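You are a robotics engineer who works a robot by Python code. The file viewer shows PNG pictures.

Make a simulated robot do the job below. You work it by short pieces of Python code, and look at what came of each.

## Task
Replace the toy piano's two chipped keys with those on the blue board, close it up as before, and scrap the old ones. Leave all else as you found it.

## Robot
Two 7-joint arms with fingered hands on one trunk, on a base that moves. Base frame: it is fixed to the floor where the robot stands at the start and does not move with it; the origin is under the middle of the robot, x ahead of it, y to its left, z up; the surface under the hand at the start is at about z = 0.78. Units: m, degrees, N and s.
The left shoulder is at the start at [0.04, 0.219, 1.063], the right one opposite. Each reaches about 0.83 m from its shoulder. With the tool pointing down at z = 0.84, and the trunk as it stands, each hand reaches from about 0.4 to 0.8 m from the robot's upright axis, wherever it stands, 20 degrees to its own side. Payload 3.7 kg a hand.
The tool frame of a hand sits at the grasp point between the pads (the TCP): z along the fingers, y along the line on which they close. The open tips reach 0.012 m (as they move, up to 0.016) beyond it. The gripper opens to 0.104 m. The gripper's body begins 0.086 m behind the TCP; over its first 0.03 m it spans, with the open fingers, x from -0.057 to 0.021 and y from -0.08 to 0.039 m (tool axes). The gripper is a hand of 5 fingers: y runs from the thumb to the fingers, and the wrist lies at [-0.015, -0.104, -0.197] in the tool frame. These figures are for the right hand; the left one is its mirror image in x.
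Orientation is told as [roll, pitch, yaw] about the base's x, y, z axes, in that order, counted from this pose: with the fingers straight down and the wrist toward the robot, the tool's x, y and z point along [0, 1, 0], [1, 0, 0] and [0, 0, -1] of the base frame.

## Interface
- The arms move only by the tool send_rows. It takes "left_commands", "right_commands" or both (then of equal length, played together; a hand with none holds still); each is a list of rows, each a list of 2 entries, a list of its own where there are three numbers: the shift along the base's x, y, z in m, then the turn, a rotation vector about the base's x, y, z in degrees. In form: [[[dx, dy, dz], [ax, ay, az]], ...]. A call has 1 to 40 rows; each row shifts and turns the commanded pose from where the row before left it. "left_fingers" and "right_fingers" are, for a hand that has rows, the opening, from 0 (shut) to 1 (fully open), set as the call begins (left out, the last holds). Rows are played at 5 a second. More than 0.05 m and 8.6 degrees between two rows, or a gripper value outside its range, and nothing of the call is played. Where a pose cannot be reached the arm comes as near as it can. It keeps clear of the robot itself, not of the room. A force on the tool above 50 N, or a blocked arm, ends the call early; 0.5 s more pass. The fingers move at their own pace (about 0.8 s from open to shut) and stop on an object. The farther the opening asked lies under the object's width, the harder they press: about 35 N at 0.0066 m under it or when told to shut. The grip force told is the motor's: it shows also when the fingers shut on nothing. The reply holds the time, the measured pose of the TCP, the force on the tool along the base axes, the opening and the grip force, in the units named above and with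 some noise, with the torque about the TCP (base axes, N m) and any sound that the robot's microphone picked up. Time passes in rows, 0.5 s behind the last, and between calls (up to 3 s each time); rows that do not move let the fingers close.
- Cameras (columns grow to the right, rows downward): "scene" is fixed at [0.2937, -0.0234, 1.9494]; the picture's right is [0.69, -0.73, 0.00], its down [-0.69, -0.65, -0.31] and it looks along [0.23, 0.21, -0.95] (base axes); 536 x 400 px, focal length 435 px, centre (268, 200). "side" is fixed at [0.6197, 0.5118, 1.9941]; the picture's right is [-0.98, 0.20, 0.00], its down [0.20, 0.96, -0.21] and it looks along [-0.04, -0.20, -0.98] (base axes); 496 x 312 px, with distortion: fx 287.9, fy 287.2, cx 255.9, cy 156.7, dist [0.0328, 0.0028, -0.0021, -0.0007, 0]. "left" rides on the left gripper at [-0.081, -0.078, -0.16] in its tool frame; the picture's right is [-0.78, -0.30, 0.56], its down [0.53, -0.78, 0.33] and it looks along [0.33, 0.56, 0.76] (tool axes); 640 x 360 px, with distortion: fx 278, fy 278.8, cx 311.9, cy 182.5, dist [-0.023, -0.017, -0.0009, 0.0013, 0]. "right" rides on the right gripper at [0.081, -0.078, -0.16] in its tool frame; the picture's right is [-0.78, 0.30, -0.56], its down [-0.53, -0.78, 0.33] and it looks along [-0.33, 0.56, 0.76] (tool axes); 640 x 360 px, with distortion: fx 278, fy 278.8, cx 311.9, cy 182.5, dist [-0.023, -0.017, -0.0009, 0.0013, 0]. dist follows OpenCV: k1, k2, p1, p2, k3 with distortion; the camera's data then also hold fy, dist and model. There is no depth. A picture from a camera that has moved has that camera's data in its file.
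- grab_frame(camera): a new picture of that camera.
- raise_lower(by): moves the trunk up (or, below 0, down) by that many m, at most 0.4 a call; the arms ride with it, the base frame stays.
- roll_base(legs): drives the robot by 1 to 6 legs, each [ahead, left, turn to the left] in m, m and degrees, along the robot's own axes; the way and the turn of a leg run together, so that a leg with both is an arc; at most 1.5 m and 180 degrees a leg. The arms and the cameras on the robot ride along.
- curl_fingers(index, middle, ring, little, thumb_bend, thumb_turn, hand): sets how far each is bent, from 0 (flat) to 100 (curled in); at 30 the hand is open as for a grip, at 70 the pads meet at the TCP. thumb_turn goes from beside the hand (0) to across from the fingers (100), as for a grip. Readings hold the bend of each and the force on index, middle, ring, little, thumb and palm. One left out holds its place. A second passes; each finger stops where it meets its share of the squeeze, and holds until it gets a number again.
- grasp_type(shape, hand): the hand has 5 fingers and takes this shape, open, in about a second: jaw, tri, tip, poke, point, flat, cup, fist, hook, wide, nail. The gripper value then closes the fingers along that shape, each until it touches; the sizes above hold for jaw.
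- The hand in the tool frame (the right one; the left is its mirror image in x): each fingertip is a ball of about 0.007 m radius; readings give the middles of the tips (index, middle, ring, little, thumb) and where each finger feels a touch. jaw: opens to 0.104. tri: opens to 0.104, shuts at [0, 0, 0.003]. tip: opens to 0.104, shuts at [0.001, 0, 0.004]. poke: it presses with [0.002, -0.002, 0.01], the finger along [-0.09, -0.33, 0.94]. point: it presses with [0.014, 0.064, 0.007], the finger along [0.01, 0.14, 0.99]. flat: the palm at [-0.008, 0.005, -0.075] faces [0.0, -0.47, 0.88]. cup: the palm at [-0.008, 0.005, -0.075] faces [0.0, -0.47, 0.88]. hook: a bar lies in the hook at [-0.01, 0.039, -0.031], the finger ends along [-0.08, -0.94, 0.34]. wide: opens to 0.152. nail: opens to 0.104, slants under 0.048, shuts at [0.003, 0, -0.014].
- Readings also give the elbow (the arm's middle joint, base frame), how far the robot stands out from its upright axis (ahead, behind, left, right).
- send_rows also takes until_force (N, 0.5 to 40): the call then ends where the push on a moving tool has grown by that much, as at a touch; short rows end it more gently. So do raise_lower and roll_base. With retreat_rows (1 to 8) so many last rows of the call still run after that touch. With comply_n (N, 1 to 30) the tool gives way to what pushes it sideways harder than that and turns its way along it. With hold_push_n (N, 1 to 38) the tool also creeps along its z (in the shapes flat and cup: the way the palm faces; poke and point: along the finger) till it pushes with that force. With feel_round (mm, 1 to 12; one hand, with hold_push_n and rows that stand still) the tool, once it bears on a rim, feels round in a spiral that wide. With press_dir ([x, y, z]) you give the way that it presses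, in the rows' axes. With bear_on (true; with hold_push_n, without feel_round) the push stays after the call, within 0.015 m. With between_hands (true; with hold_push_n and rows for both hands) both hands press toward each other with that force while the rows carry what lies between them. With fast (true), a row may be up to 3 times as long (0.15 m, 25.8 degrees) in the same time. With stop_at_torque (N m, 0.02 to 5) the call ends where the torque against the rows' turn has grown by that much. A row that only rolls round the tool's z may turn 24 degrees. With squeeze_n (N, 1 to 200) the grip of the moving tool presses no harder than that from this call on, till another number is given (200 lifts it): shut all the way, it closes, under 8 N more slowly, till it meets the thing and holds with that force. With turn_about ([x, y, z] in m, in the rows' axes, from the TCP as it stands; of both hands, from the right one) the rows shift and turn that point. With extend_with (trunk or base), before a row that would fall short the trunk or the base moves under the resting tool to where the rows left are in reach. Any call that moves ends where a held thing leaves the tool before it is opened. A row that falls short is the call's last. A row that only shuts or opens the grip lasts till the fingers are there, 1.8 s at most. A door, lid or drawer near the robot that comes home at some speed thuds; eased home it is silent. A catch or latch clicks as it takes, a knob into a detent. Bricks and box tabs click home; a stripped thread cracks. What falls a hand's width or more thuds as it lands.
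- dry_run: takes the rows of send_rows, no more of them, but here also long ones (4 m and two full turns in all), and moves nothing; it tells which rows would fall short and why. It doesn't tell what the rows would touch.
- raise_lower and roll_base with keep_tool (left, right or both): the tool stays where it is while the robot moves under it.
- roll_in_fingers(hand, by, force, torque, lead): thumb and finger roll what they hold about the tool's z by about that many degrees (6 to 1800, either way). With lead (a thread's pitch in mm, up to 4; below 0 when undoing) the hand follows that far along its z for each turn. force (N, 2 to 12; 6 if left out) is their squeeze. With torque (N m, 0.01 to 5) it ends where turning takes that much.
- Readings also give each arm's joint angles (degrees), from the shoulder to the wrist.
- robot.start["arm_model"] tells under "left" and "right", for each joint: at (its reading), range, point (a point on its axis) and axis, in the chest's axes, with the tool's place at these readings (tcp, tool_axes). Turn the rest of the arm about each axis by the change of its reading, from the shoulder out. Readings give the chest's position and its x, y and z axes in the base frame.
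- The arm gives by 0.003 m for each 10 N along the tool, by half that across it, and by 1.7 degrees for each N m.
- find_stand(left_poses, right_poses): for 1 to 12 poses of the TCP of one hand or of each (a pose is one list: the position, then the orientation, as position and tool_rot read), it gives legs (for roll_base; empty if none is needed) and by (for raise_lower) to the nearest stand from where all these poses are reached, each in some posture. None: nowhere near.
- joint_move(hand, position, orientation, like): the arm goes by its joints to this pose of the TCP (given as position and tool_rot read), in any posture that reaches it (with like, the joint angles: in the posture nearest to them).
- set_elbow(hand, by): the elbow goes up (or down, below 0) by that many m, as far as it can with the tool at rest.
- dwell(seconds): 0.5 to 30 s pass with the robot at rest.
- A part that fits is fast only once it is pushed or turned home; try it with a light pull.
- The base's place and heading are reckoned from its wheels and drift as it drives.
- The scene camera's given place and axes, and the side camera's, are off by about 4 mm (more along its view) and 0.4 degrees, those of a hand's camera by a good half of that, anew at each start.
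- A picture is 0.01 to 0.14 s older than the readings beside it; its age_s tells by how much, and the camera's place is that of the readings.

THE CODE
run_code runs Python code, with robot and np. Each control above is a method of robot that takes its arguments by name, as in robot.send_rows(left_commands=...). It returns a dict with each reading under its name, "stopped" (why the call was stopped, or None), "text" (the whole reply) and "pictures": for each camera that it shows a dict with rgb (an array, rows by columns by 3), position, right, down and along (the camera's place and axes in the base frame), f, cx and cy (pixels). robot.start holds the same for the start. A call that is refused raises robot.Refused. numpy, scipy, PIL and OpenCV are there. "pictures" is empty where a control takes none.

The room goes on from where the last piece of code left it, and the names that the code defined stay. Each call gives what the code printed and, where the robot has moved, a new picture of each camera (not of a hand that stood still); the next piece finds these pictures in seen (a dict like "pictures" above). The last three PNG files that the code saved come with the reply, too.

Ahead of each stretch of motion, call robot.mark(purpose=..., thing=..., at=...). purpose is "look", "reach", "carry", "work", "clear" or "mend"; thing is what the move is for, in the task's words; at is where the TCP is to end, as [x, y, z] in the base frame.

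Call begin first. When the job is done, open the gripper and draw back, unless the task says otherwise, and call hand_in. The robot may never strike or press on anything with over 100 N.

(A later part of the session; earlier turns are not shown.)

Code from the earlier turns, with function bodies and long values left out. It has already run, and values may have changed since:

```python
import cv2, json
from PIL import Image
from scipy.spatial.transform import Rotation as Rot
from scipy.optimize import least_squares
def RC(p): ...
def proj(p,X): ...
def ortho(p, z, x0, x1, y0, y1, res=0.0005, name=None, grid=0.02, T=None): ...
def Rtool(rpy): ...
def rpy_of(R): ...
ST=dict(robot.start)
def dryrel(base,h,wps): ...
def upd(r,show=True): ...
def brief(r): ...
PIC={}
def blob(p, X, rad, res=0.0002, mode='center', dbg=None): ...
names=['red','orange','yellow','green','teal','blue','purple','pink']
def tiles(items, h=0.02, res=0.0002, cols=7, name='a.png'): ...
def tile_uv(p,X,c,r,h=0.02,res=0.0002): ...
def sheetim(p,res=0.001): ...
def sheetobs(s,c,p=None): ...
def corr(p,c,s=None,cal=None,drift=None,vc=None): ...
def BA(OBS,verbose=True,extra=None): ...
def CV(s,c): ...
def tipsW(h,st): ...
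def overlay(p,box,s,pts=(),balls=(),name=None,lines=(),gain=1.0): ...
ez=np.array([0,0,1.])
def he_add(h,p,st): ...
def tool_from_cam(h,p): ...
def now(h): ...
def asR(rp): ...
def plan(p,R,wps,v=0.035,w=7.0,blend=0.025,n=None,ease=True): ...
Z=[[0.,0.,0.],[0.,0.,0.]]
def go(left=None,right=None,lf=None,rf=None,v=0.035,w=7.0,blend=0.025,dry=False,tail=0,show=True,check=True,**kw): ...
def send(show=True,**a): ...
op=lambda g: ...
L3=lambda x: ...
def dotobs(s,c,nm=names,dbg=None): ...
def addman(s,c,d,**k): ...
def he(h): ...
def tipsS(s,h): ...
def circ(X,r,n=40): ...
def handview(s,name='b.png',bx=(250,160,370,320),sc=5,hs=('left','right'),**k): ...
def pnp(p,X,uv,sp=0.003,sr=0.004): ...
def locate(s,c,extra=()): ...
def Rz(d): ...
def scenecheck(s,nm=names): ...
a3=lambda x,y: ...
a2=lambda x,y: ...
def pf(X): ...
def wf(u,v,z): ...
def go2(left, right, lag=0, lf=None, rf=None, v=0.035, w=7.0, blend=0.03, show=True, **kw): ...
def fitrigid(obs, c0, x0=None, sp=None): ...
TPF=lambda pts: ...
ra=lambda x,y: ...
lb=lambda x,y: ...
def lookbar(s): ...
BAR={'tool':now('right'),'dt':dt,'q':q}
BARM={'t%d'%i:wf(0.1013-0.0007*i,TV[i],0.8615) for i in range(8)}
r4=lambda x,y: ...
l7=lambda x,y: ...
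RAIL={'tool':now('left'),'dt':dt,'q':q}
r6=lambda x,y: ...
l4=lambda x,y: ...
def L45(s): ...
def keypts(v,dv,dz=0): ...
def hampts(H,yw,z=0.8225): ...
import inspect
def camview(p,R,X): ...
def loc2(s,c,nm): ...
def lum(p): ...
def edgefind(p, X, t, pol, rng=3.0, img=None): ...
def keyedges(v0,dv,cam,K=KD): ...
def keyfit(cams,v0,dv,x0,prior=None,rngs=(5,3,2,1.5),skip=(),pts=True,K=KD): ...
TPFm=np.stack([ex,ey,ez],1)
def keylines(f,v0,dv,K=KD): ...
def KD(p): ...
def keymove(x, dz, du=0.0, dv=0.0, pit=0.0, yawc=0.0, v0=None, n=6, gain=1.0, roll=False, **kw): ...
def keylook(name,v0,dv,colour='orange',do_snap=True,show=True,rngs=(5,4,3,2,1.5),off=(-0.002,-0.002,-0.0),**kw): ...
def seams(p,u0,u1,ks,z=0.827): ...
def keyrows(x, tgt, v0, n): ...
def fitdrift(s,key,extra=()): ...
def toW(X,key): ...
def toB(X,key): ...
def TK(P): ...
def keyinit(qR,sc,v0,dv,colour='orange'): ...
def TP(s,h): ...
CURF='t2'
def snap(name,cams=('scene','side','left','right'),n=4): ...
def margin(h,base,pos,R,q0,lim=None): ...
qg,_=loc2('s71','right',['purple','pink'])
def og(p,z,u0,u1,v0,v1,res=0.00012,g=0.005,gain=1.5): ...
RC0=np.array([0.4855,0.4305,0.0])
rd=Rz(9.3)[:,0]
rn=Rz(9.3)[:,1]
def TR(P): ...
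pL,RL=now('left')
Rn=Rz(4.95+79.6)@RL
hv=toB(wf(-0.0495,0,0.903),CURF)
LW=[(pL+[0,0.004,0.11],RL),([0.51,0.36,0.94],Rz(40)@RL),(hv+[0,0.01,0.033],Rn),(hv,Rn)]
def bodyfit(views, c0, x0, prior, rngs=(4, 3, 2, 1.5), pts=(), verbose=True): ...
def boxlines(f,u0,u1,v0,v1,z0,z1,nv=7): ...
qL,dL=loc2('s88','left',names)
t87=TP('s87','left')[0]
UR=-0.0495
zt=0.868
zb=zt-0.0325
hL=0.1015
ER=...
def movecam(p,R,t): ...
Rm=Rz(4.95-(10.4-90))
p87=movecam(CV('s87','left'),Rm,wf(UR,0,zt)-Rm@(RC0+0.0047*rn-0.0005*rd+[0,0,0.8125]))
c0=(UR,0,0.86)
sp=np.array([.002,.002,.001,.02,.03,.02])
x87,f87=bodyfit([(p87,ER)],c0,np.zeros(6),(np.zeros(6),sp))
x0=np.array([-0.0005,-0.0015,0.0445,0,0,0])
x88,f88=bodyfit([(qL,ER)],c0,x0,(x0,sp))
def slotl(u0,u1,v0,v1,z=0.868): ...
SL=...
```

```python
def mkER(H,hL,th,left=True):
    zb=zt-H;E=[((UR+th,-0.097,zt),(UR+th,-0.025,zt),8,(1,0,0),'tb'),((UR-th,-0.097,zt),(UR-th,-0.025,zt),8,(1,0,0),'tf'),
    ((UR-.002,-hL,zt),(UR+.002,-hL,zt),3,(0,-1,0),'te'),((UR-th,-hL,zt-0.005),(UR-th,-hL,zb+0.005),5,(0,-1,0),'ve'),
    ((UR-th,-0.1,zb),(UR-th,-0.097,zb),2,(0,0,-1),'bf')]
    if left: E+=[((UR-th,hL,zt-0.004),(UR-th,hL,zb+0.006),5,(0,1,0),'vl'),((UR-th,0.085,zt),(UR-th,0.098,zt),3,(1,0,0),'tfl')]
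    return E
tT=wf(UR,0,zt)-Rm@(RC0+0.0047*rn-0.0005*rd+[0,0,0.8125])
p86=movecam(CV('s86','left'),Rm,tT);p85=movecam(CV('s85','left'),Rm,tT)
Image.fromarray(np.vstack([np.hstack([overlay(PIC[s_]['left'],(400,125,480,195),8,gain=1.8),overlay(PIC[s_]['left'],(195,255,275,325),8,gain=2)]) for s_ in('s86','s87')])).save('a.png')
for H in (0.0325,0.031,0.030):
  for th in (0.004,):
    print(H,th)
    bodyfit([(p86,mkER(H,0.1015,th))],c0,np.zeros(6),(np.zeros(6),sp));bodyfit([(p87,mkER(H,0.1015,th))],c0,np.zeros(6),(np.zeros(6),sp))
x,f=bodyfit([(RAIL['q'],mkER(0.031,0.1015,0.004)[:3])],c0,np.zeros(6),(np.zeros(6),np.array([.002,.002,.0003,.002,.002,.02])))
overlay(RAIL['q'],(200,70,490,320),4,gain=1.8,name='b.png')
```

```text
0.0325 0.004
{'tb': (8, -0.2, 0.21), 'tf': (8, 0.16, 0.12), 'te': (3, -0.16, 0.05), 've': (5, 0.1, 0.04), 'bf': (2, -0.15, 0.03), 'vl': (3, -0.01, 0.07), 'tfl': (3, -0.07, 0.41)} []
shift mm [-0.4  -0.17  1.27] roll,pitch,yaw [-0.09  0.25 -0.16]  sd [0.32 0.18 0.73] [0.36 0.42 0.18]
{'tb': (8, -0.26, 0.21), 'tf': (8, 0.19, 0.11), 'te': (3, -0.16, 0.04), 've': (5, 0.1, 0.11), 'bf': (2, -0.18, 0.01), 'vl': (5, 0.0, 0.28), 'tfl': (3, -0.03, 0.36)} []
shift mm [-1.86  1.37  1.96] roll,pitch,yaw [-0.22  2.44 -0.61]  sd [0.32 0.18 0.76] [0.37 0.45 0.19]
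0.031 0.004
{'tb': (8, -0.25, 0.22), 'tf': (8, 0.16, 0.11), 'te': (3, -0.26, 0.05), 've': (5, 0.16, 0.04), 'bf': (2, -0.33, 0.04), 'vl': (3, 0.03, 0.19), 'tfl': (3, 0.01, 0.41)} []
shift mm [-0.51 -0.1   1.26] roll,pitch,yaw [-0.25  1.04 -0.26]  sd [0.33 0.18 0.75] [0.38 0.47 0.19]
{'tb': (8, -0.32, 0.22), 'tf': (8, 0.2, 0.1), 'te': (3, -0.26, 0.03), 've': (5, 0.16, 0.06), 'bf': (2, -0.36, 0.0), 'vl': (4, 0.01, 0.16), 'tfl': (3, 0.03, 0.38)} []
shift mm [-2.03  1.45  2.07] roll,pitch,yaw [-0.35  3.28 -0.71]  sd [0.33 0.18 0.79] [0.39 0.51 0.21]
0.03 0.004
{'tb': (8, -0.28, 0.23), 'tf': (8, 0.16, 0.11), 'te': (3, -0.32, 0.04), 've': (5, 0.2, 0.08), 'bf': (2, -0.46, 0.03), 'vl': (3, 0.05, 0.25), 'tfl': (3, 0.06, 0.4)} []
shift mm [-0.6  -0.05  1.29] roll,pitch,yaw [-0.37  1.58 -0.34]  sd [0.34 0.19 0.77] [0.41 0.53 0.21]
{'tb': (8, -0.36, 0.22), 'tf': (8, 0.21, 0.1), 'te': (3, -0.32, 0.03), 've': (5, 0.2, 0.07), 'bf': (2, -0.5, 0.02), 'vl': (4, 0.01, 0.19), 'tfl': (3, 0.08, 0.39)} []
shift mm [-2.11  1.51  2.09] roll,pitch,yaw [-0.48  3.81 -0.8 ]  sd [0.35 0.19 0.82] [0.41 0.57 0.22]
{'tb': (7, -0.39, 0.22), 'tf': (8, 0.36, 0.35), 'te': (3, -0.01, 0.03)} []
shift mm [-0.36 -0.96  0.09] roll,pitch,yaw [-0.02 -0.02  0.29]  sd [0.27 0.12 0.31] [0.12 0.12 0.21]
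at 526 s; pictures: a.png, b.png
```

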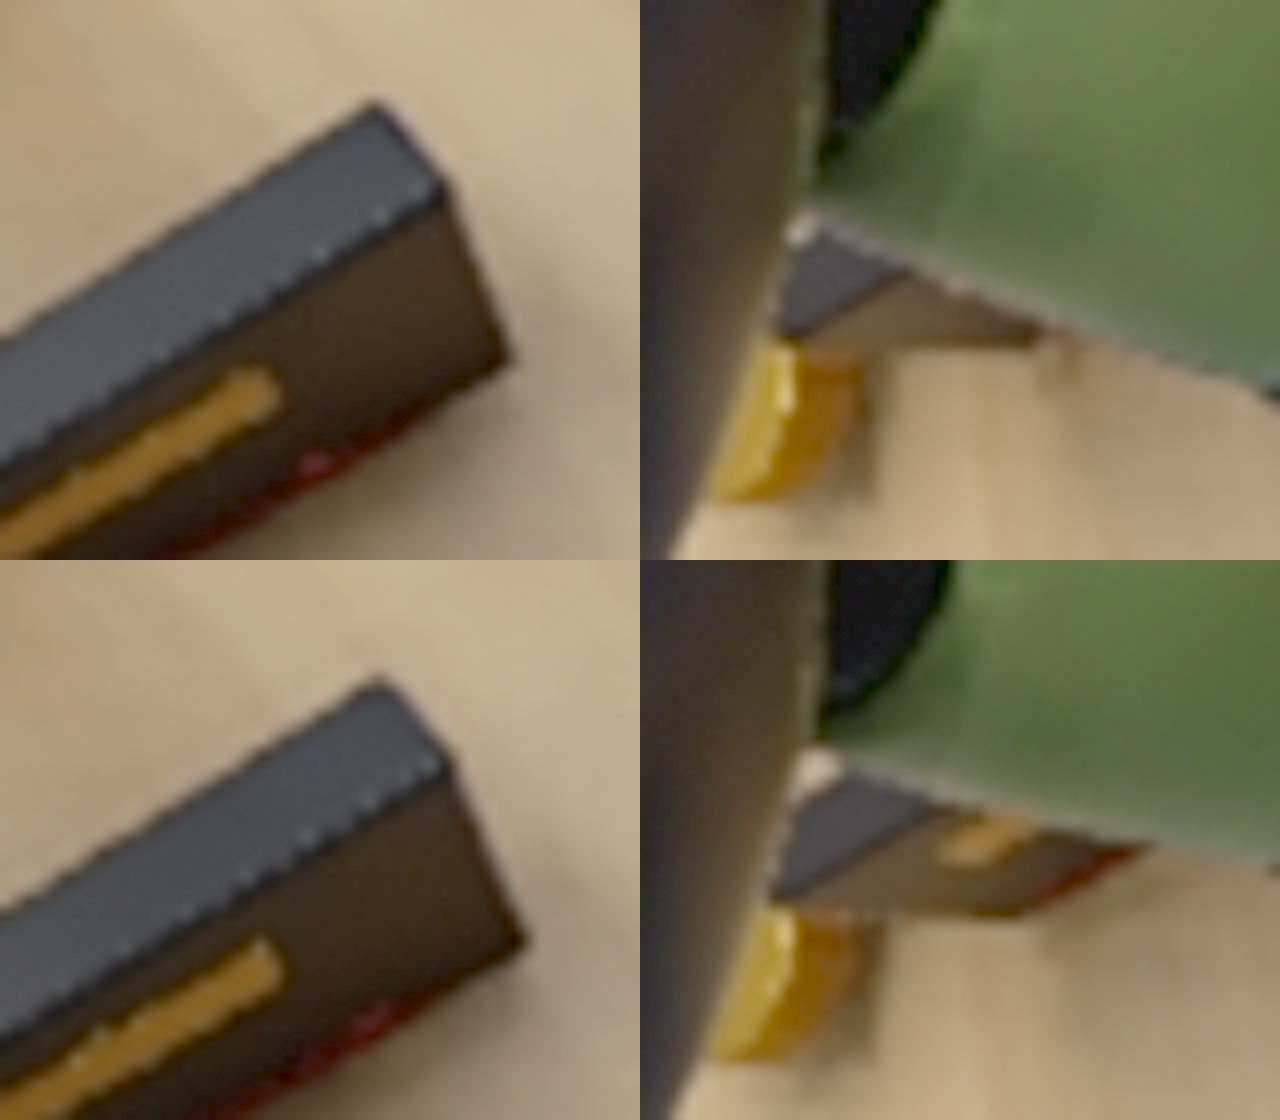

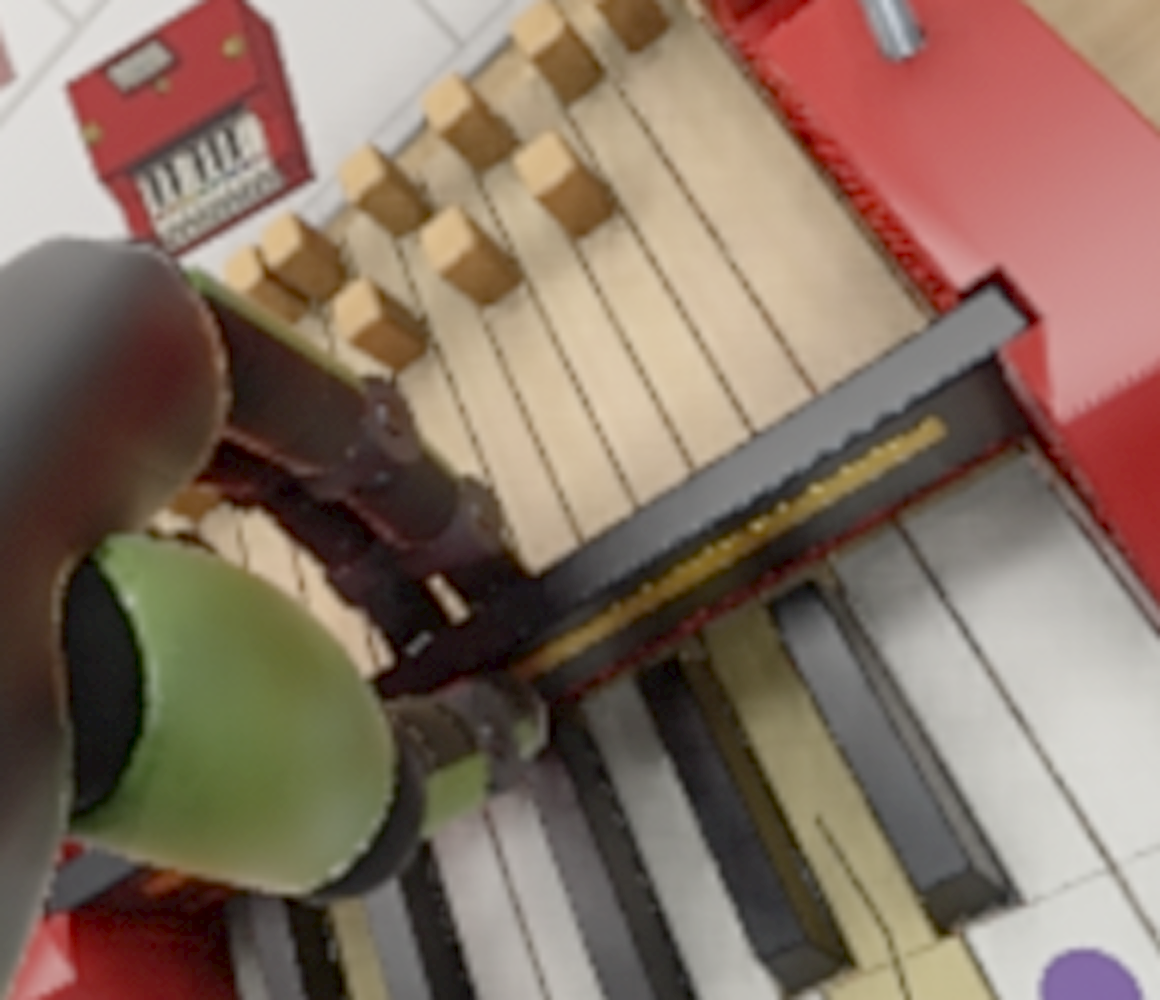

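```python
def partrows(h,x,tgt,c0,n,p=None):
    # rows that take the held part from fit x to tgt (both about c0, piano axes)
    p=(TP(p[0],h)[0]+p[1]) if p is not None else toW(now(h)[0],CURF)
    dR=Rot.from_rotvec(TPFm@np.array(tgt[3:]))*Rot.from_rotvec(TPFm@x[3:]).inv()
    C=wf(*c0)+TPFm@x[:3];C2=wf(*c0)+TPFm@np.array(tgt[:3]);p2=C2+dR.apply(p-C);d=p2-p;rv=dR.as_rotvec(degrees=True)
    wt=np.minimum(1,np.minimum((np.arange(n)+1)/2.0,(n-np.arange(n))/2.0));wt/=wt.sum()
    print('move',(TPFm.T@d*1e3).round(1),(TPFm.T@rv).round(2))
    return [[L3(d*w),L3(rv*w)] for w in wt]
RB=np.array([-0.0004,-0.0002,0.0013,np.radians(-0.09),np.radians(0.25),np.radians(-0.1)])
ER=mkER(0.0325,0.1015,0.004)
def raillook(name,x0):
    snap(name,n=6);qL,dL=loc2(name,'left',names)
    x,f=bodyfit([(qL,ER)],c0,x0+RB,(x0+RB,sp));x=x-RB
    print('true',(x[:3]*1e3).round(1),np.degrees(x[3:]).round(2))
    overlay(qL,(200,70,490,320),4,lines=SL,gain=1.8,name='a.png');return x,f,qL,dL
xr=x88-RB;tg_=np.array([0,0.0002,0.036,0,0,0])
r=send(left_commands=partrows('left',xr,tg_,c0,5),show=False)
xr,fr_,qL,dL=raillook('s89',tg_)
```

```text
move [ 1.9  0.4 -8.9] [ 0.42 -1.94  0.07]
locate s89 left ['teal', 'blue', 'purple', 'pink', 'sh0', 'sh1', 'sh5', 'sh6', 'sh7', 'sh11', 'sh12'] [ 1.1  0.8 -1. ] [ 0.02 -0.05  0.06] rms 0.33
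{'tb': (8, -0.35, 0.39), 'tf': (7, 0.33, 0.23), 'te': (3, -0.29, 0.1), 've': (5, 0.19, 0.23), 'bf': (1, -0.26, 0.0), 'vl': (5, 0.01, 0.17), 'tfl': (3, -0.0, 0.22)} []
shift mm [-0.51  0.62 38.28] roll,pitch,yaw [-0.96  0.28 -0.1 ]  sd [0.33 0.16 0.7 ] [0.37 0.52 0.2 ]
true [-0.1  0.8 37. ] [-0.87  0.03  0.  ]
at 527 s; pictures: scene, left, side, a.png
```

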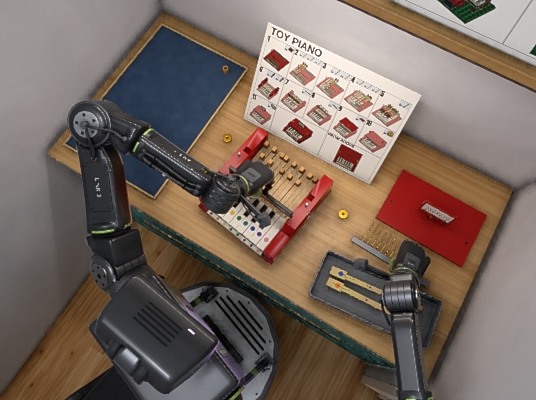

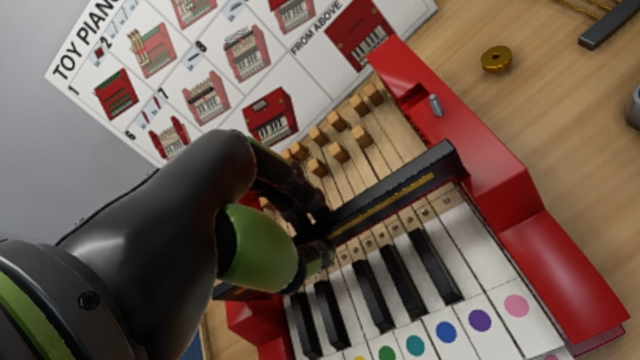

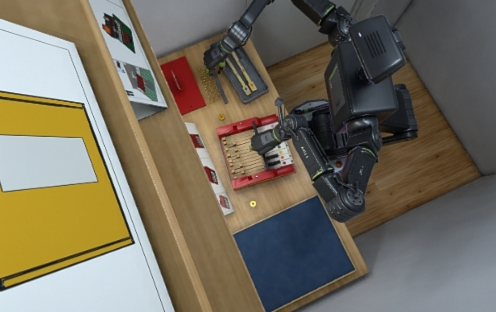

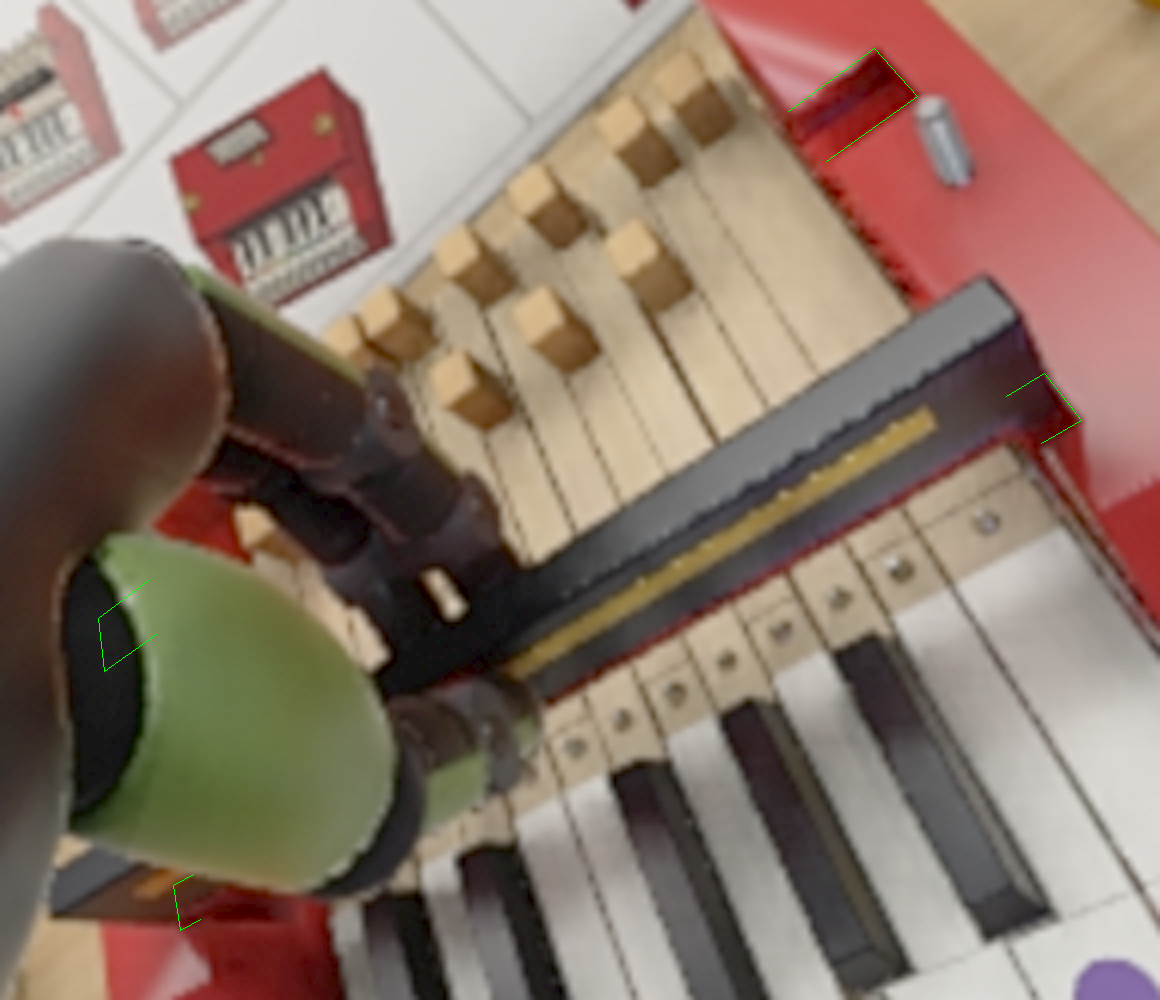

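```python
tg_=np.array([0,0.0003,0.025,np.radians(-0.4),0,0])
r=send(left_commands=partrows('left',xr,tg_,c0,6),until_force=4,show=False);print(r['stopped'],ST['left_contact_force'],ST['left_torque'])
xr,fr_,qL,dL=raillook('s90',tg_)
```

```text
move [  0.1  -0.5 -12. ] [ 0.47 -0.03 -0.  ]
None [-0.4, -0.5, 0.1] [-0.01, 0.01, 0.01]
locate s90 left ['blue', 'purple', 'pink', 'sh0', 'sh1', 'sh5', 'sh6', 'sh7', 'sh11'] [0.4 0.  0.4] [ 0.04  0.02 -0.05] rms 0.37
{'tb': (8, -0.17, 0.38), 'tf': (7, 0.25, 0.23), 'te': (3, -0.16, 0.14), 've': (5, 0.08, 0.34), 'bf': (1, 0.2, 0.0), 'vl': (5, -0.04, 0.3), 'tfl': (3, -0.18, 0.32)} []
shift mm [-0.89 -0.01 26.8 ] roll,pitch,yaw [-1.13 -1.98 -0.37]  sd [0.33 0.14 0.67] [0.36 0.51 0.18]
true [-0.5  0.2 25.5] [-1.04 -2.23 -0.27]
at 528 s; pictures: scene, left, side, a.png
```

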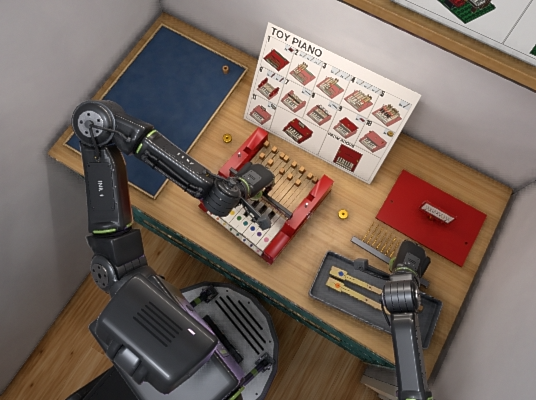

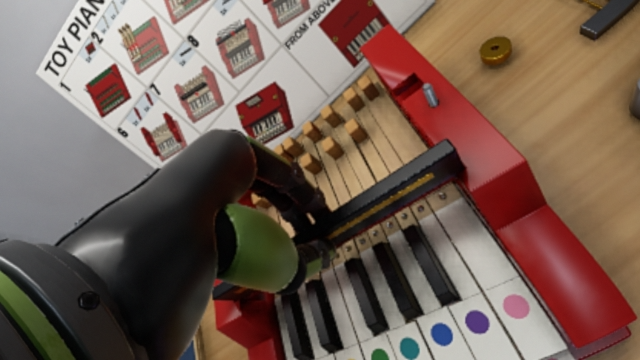

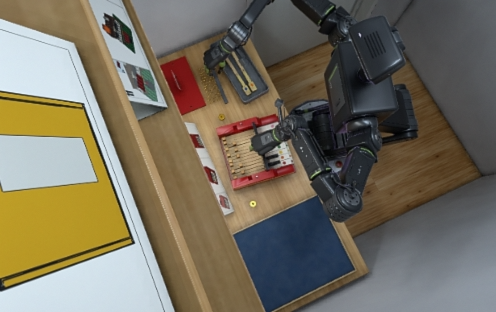

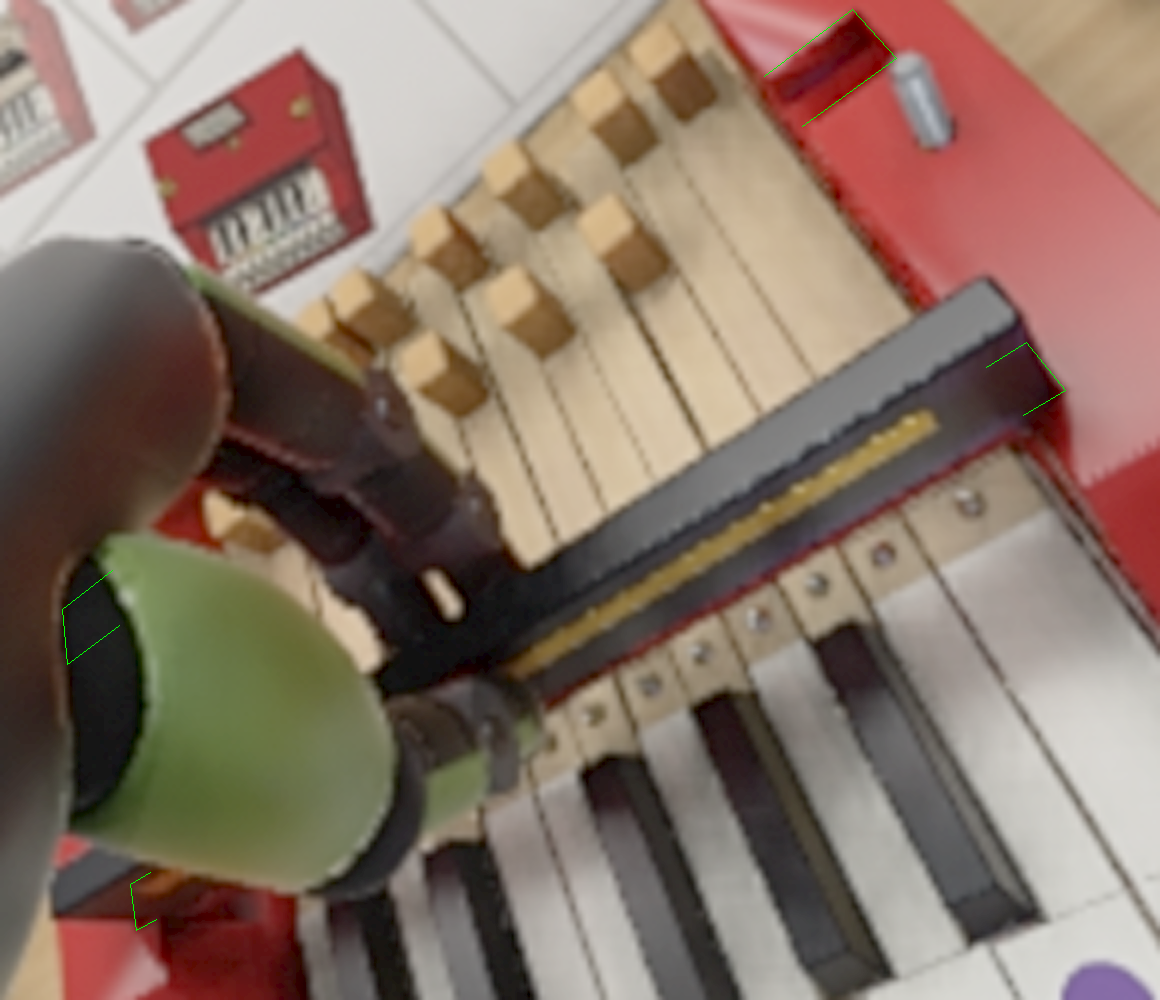

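```python
r=send(left_commands=[[[0,0,-0.0045],[0,0,0]]]*5+[[[0,0,-0.002],[0,0,0]]]*4,until_force=3.5,show=False);print(r['stopped'],ST['left_position'],ST['left_contact_force'],ST['left_torque'])
snap('s91',n=6);qL,dL=loc2('s91','left',names)
x,f=bodyfit([(qL,ER[:3]+ER[-1:])],c0,np.zeros(6),(np.zeros(6),np.array([.002,.002,.002,.01,.002,.02])))
Image.fromarray(np.hstack([overlay(qL,(200,100,490,330),3,lines=SL,gain=1.8),overlay(RAIL['q'],(200,100,490,330),3,lines=SL,gain=1.8)])).save('a.png')
print(pf(TP('s91','left')[0]+dL))
```

```text
stopped in row 9 (left hand): the force on the tool changed by as much as was asked; the commanded pose now lies on the row's line, as far along as the tool got [0.5474, 0.2408, 0.8588] [-0.5, 1.3, 0.6] [-0.05, 0.0, 0.01]
locate s91 left ['blue', 'purple', 'pink', 'sh0', 'sh5', 'sh6', 'sh7', 'sh11'] [ 0.4  0.7 -0. ] [ 0.05 -0.01  0.03] rms 0.48
{'tb': (8, -0.25, 0.49), 'tf': (7, 0.29, 0.4), 'te': (3, -0.01, 0.06), 'tfl': (3, -0.23, 0.38)} []
shift mm [-1.86 -1.06  2.54] roll,pitch,yaw [-0.35 -0.01 -0.34]  sd [1.07 0.26 1.94] [0.6  0.11 0.34]
[-0.0477 -0.0019  0.8573]
at 531 s; pictures: scene, left, side, a.png
```

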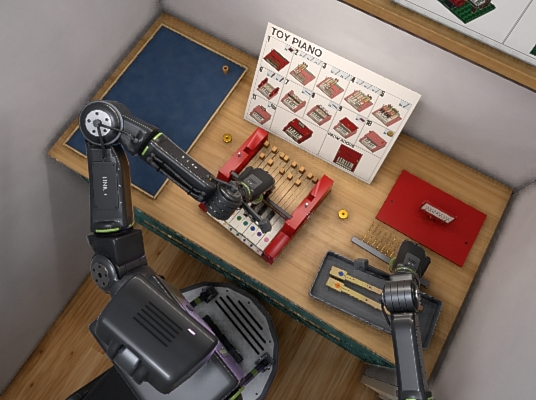

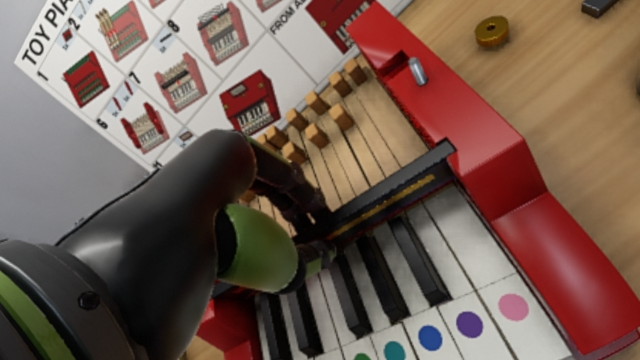

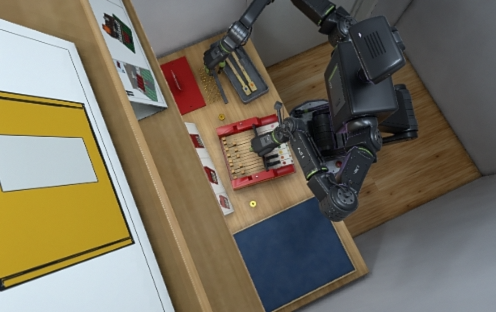

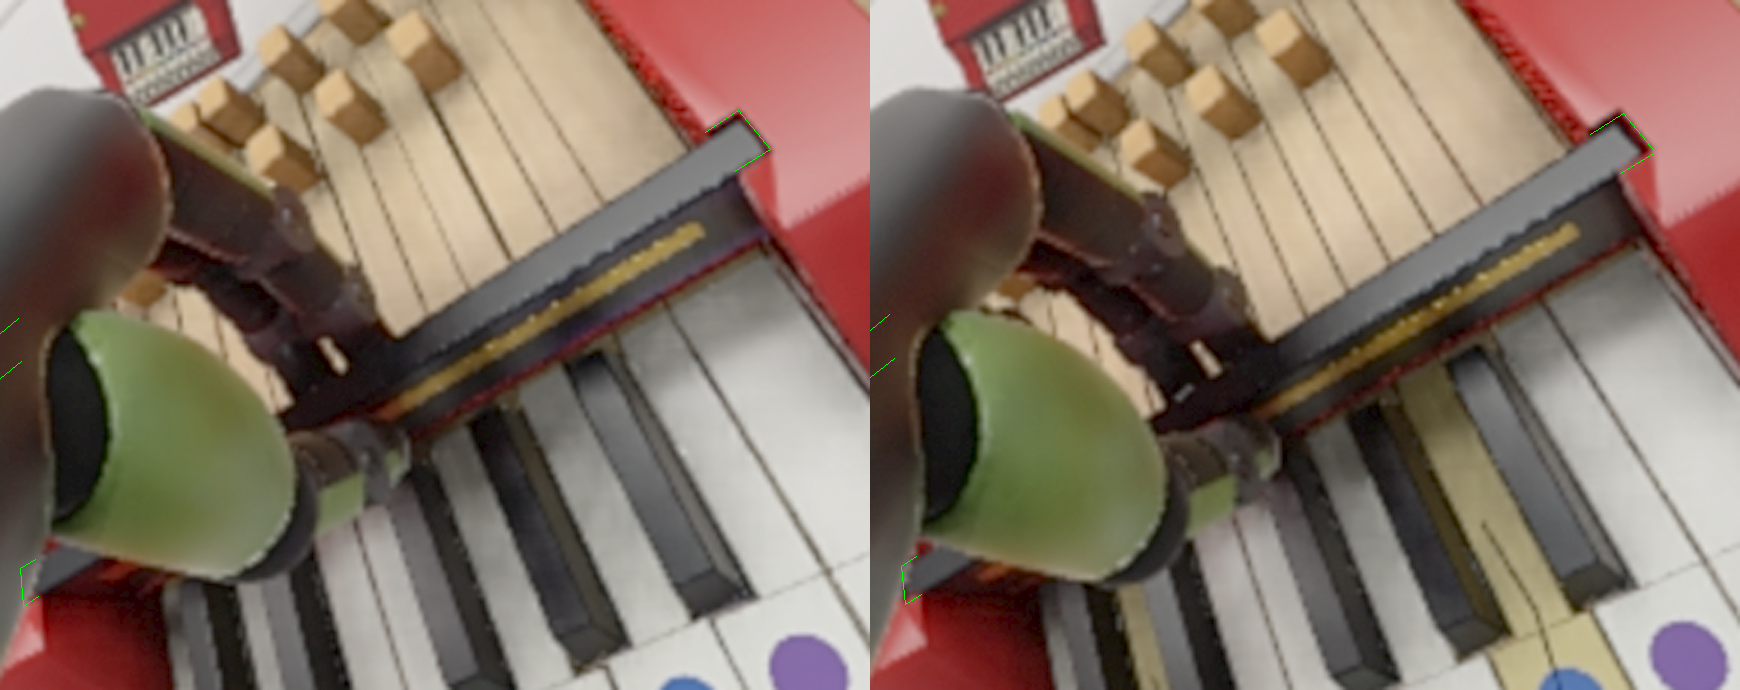

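```python
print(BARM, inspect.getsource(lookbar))
BC0=np.array([0.665,-0.120,0.0]);bd=Rz(11.5)[:,0];bn=Rz(11.5)[:,1]
def TB(P): return BC0+P[:,:1]*bd+P[:,1:2]*bn+P[:,2:]*ez
def ogT(p,z,u0,u1,v0,v1,T,res=0.00012,g=0.005,gain=1.5):
    im=ortho(p,z,u0,u1,v0,v1,res,None,0,T=T);im=(255*(im/255.)**(1/gain)).astype(np.uint8)
    for gu in np.arange(np.ceil(u0/g-1e-6)*g,u1,g):
        r_=int(round((u1-gu)/res));cv2.putText(im,'%.0f'%(gu*1e3),(2,r_+4),0,0.4,(0,255,255),1)
        for gv in np.arange(np.ceil(v0/g-1e-6)*g,v1,g): cv2.drawMarker(im,(int(round((v1-gv)/res)),r_),(0,255,255),cv2.MARKER_CROSS,5,1)
    for gv in np.arange(np.ceil(v0/g-1e-6)*g,v1,g): cv2.putText(im,'%.0f'%(gv*1e3),(int(round((v1-gv)/res))-12,12),0,0.4,(0,255,255),1)
    return im
pr=CV('s91','right')
ims=[ogT(pr,0.7915,-0.02,0.03,-0.13,0.13,TB,0.0002,0.01),ogT(pr,0.786,-0.02,0.09,-0.13,0.13,TB,0.0002,0.01),ogT(CV('s84','scene'),0.7915,-0.02,0.03,-0.13,0.13,TB,0.0002,0.01),ogT(qg,0.7915,-0.02,0.03,-0.13,0.13,TB,0.0002,0.01)]
Image.fromarray(np.vstack(ims)).save('a.png')
t=TP('s91','right')[0];print((t-BC0)@bd,(t-BC0)@bn,t[2])
Image.fromarray(np.vstack([og(BAR['q'],0.867,0.005,0.055,-0.13,0.13,0.0002,0.01),og(BAR['q'],0.8615,0.005,0.115,-0.13,0.13,0.0002,0.01)])).save('b.png')
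```

```text
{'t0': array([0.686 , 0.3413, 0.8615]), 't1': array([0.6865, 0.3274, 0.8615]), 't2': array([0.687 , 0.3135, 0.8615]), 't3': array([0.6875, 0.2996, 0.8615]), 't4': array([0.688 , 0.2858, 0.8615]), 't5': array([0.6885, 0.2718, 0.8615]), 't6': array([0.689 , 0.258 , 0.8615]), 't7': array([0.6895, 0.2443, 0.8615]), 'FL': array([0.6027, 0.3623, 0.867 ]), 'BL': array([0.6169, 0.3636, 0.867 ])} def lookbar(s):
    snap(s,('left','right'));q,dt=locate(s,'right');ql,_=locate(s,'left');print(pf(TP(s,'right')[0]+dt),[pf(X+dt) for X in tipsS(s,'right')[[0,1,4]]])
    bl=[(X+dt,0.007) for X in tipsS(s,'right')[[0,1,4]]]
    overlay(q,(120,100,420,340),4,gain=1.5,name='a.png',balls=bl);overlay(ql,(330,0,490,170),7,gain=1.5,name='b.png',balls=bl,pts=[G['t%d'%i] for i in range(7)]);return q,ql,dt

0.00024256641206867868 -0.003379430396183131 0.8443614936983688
at 531 s; pictures: a.png, b.png
```

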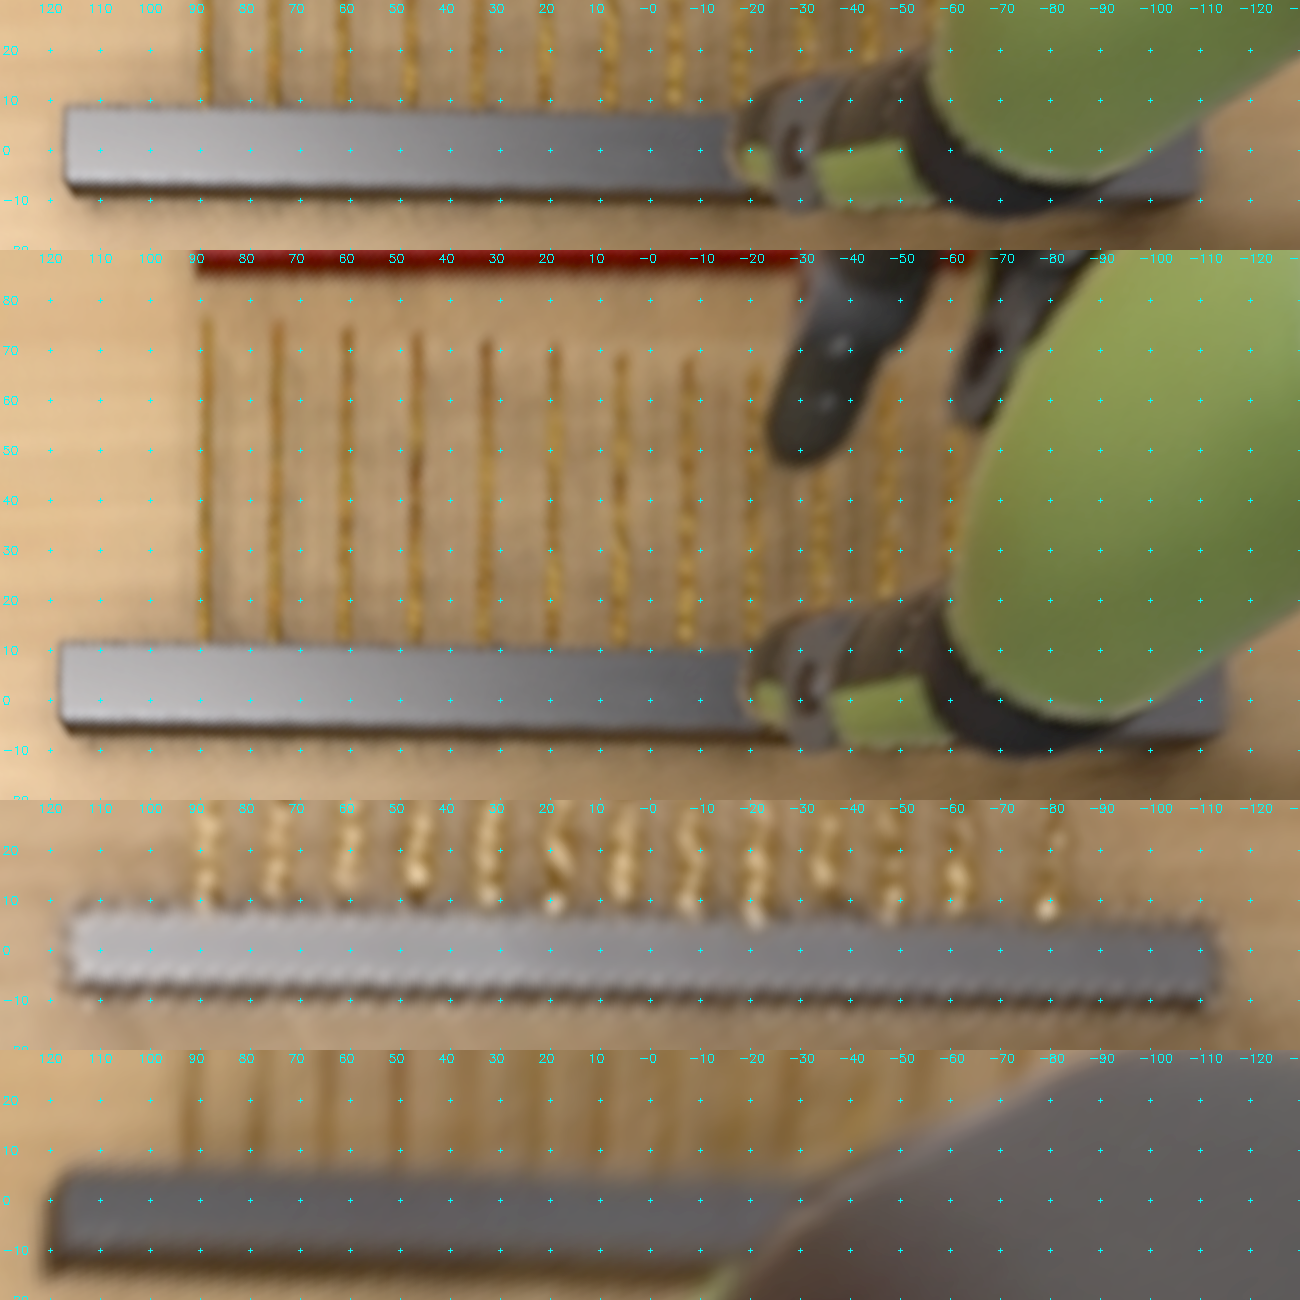

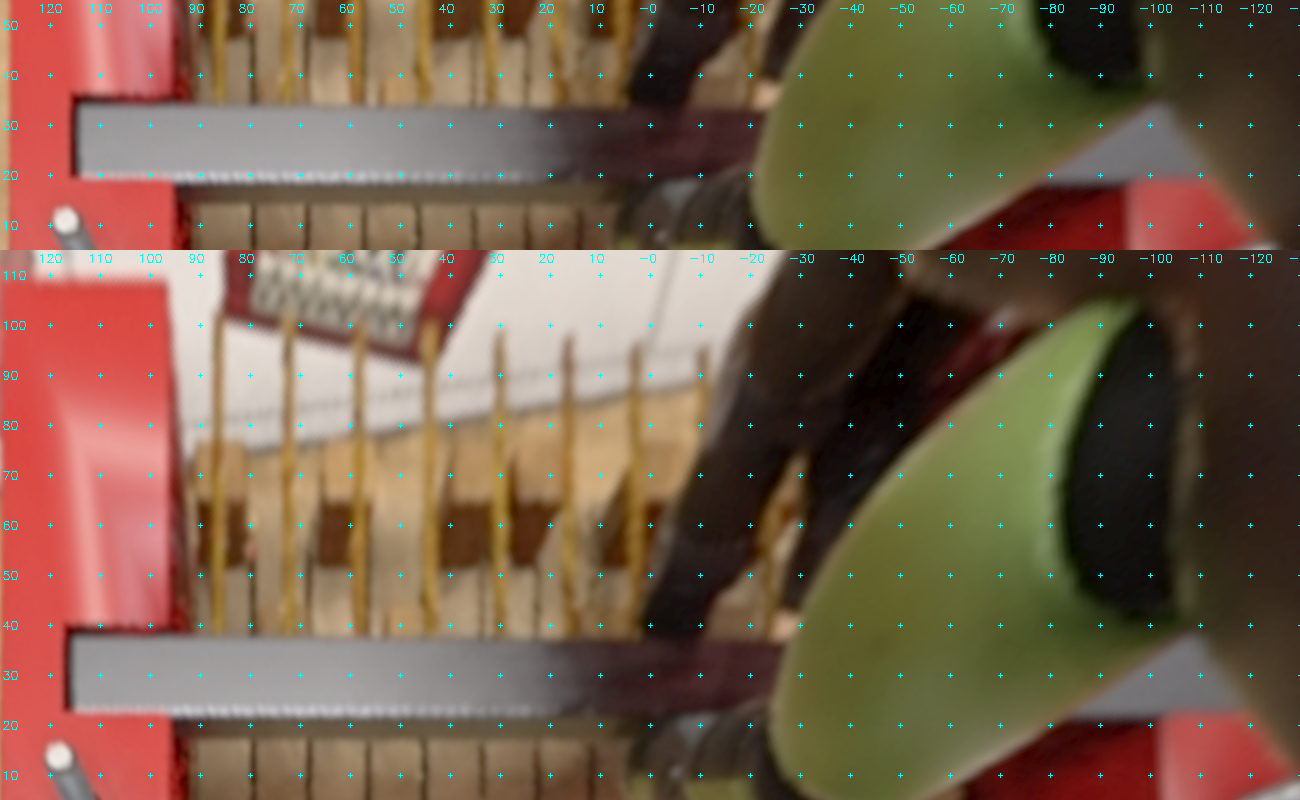

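```python
robot.mark(purpose='clear',thing='black front rail, seated',at=[0.547,0.241,0.94])
r=send(left_commands=[Z]*2,left_fingers=op(0.024),show=False)
print(ST['left_finger_gap'],ST['left_finger forces']);assert max(ST['left_finger forces'])<1
pL,RL=now('left')
LWP=np.array([0.55,0.47,0.95])
LW=[(pL+[0,0,0.075],RL),(LWP,Rtool([0,0,-35]))]
gbw=BC0+0.0006*bd-0.0017*bn+[0,0,0.80];gb3=toB(gbw,CURF)
RW=[(gb3+[0,0,0.012],[0,0,10.7]),(gb3,[0,0,10.7])]
a=plan(pL,RL,LW,0.035,7,0.03);b=plan(*now('right'),RW,0.008,1.5,0.01,n=len(a))
t=robot.dry_run(left_commands=a,right_commands=b)['text'];assert 'short' not in t,t
robot.mark(purpose='reach',thing='tine bar',at=[float(gb3[0]),float(gb3[1]),0.792])
r=send(left_commands=a,right_commands=b,right_fingers=op(0.024))
snap('s92',n=6);pr=CV('s92','right')
Image.fromarray(np.vstack([ogT(pr,0.790,-0.02,0.03,-0.13,0.13,TB,0.0002,0.01),ogT(pr,0.785,-0.02,0.09,-0.13,0.13,TB,0.0002,0.01)])).save('a.png')
t=TP('s92','right')[0];print((t-BC0)@bd,(t-BC0)@bn,t[2],ST['right_fingertips'][0],ST['right_fingertips'][4])
```

```text
0.0256 [0.1, 0.0, 0.1, 0.0, 0.0, 0.0]
t 535.7 stopped: None
  left [0.5509, 0.4715, 0.9518] [0.1, -0.3, -34.8] F [-1.0, -0.4, 0.0] T [0.01, -0.02, -0.02] gap 0.0255 gf 0.0 ff [0.1, 0.0, 0.0, 0.1, 0.0, 0.1] 
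     q [-30.1, 93.8, 60.9, 104.8, 107.5, -81.8, -8.0] el [0.2308, 0.6383, 1.0061]
  right [0.6668, -0.1217, 0.8003] [-0.3, -0.5, 10.6] F [0.2, -0.7, -0.3] T [0.0, -0.01, 0.01] gap 0.0237 gf 0.1 ff [0.0, 0.1, 0.1, 0.0, 0.0, 0.0] 
     q [98.4, 47.1, -97.8, 98.4, -109.0, 58.0, -137.5] el [0.3448, -0.3504, 1.0087]
  > left joints allow a turn about the tool's z of: [130.0, -190.0]
  > right joints allow a turn about the tool's z of: [150.0, -20.0]
  > stops so far: 1
0.0005602206943472734 -0.002561467925889454 0.8002944112057642 [-0.0004, 0.0196, 0.0039] [0.0004, -0.0199, 0.0031]
at 536 s; pictures: scene, right, left, side, a.png
```

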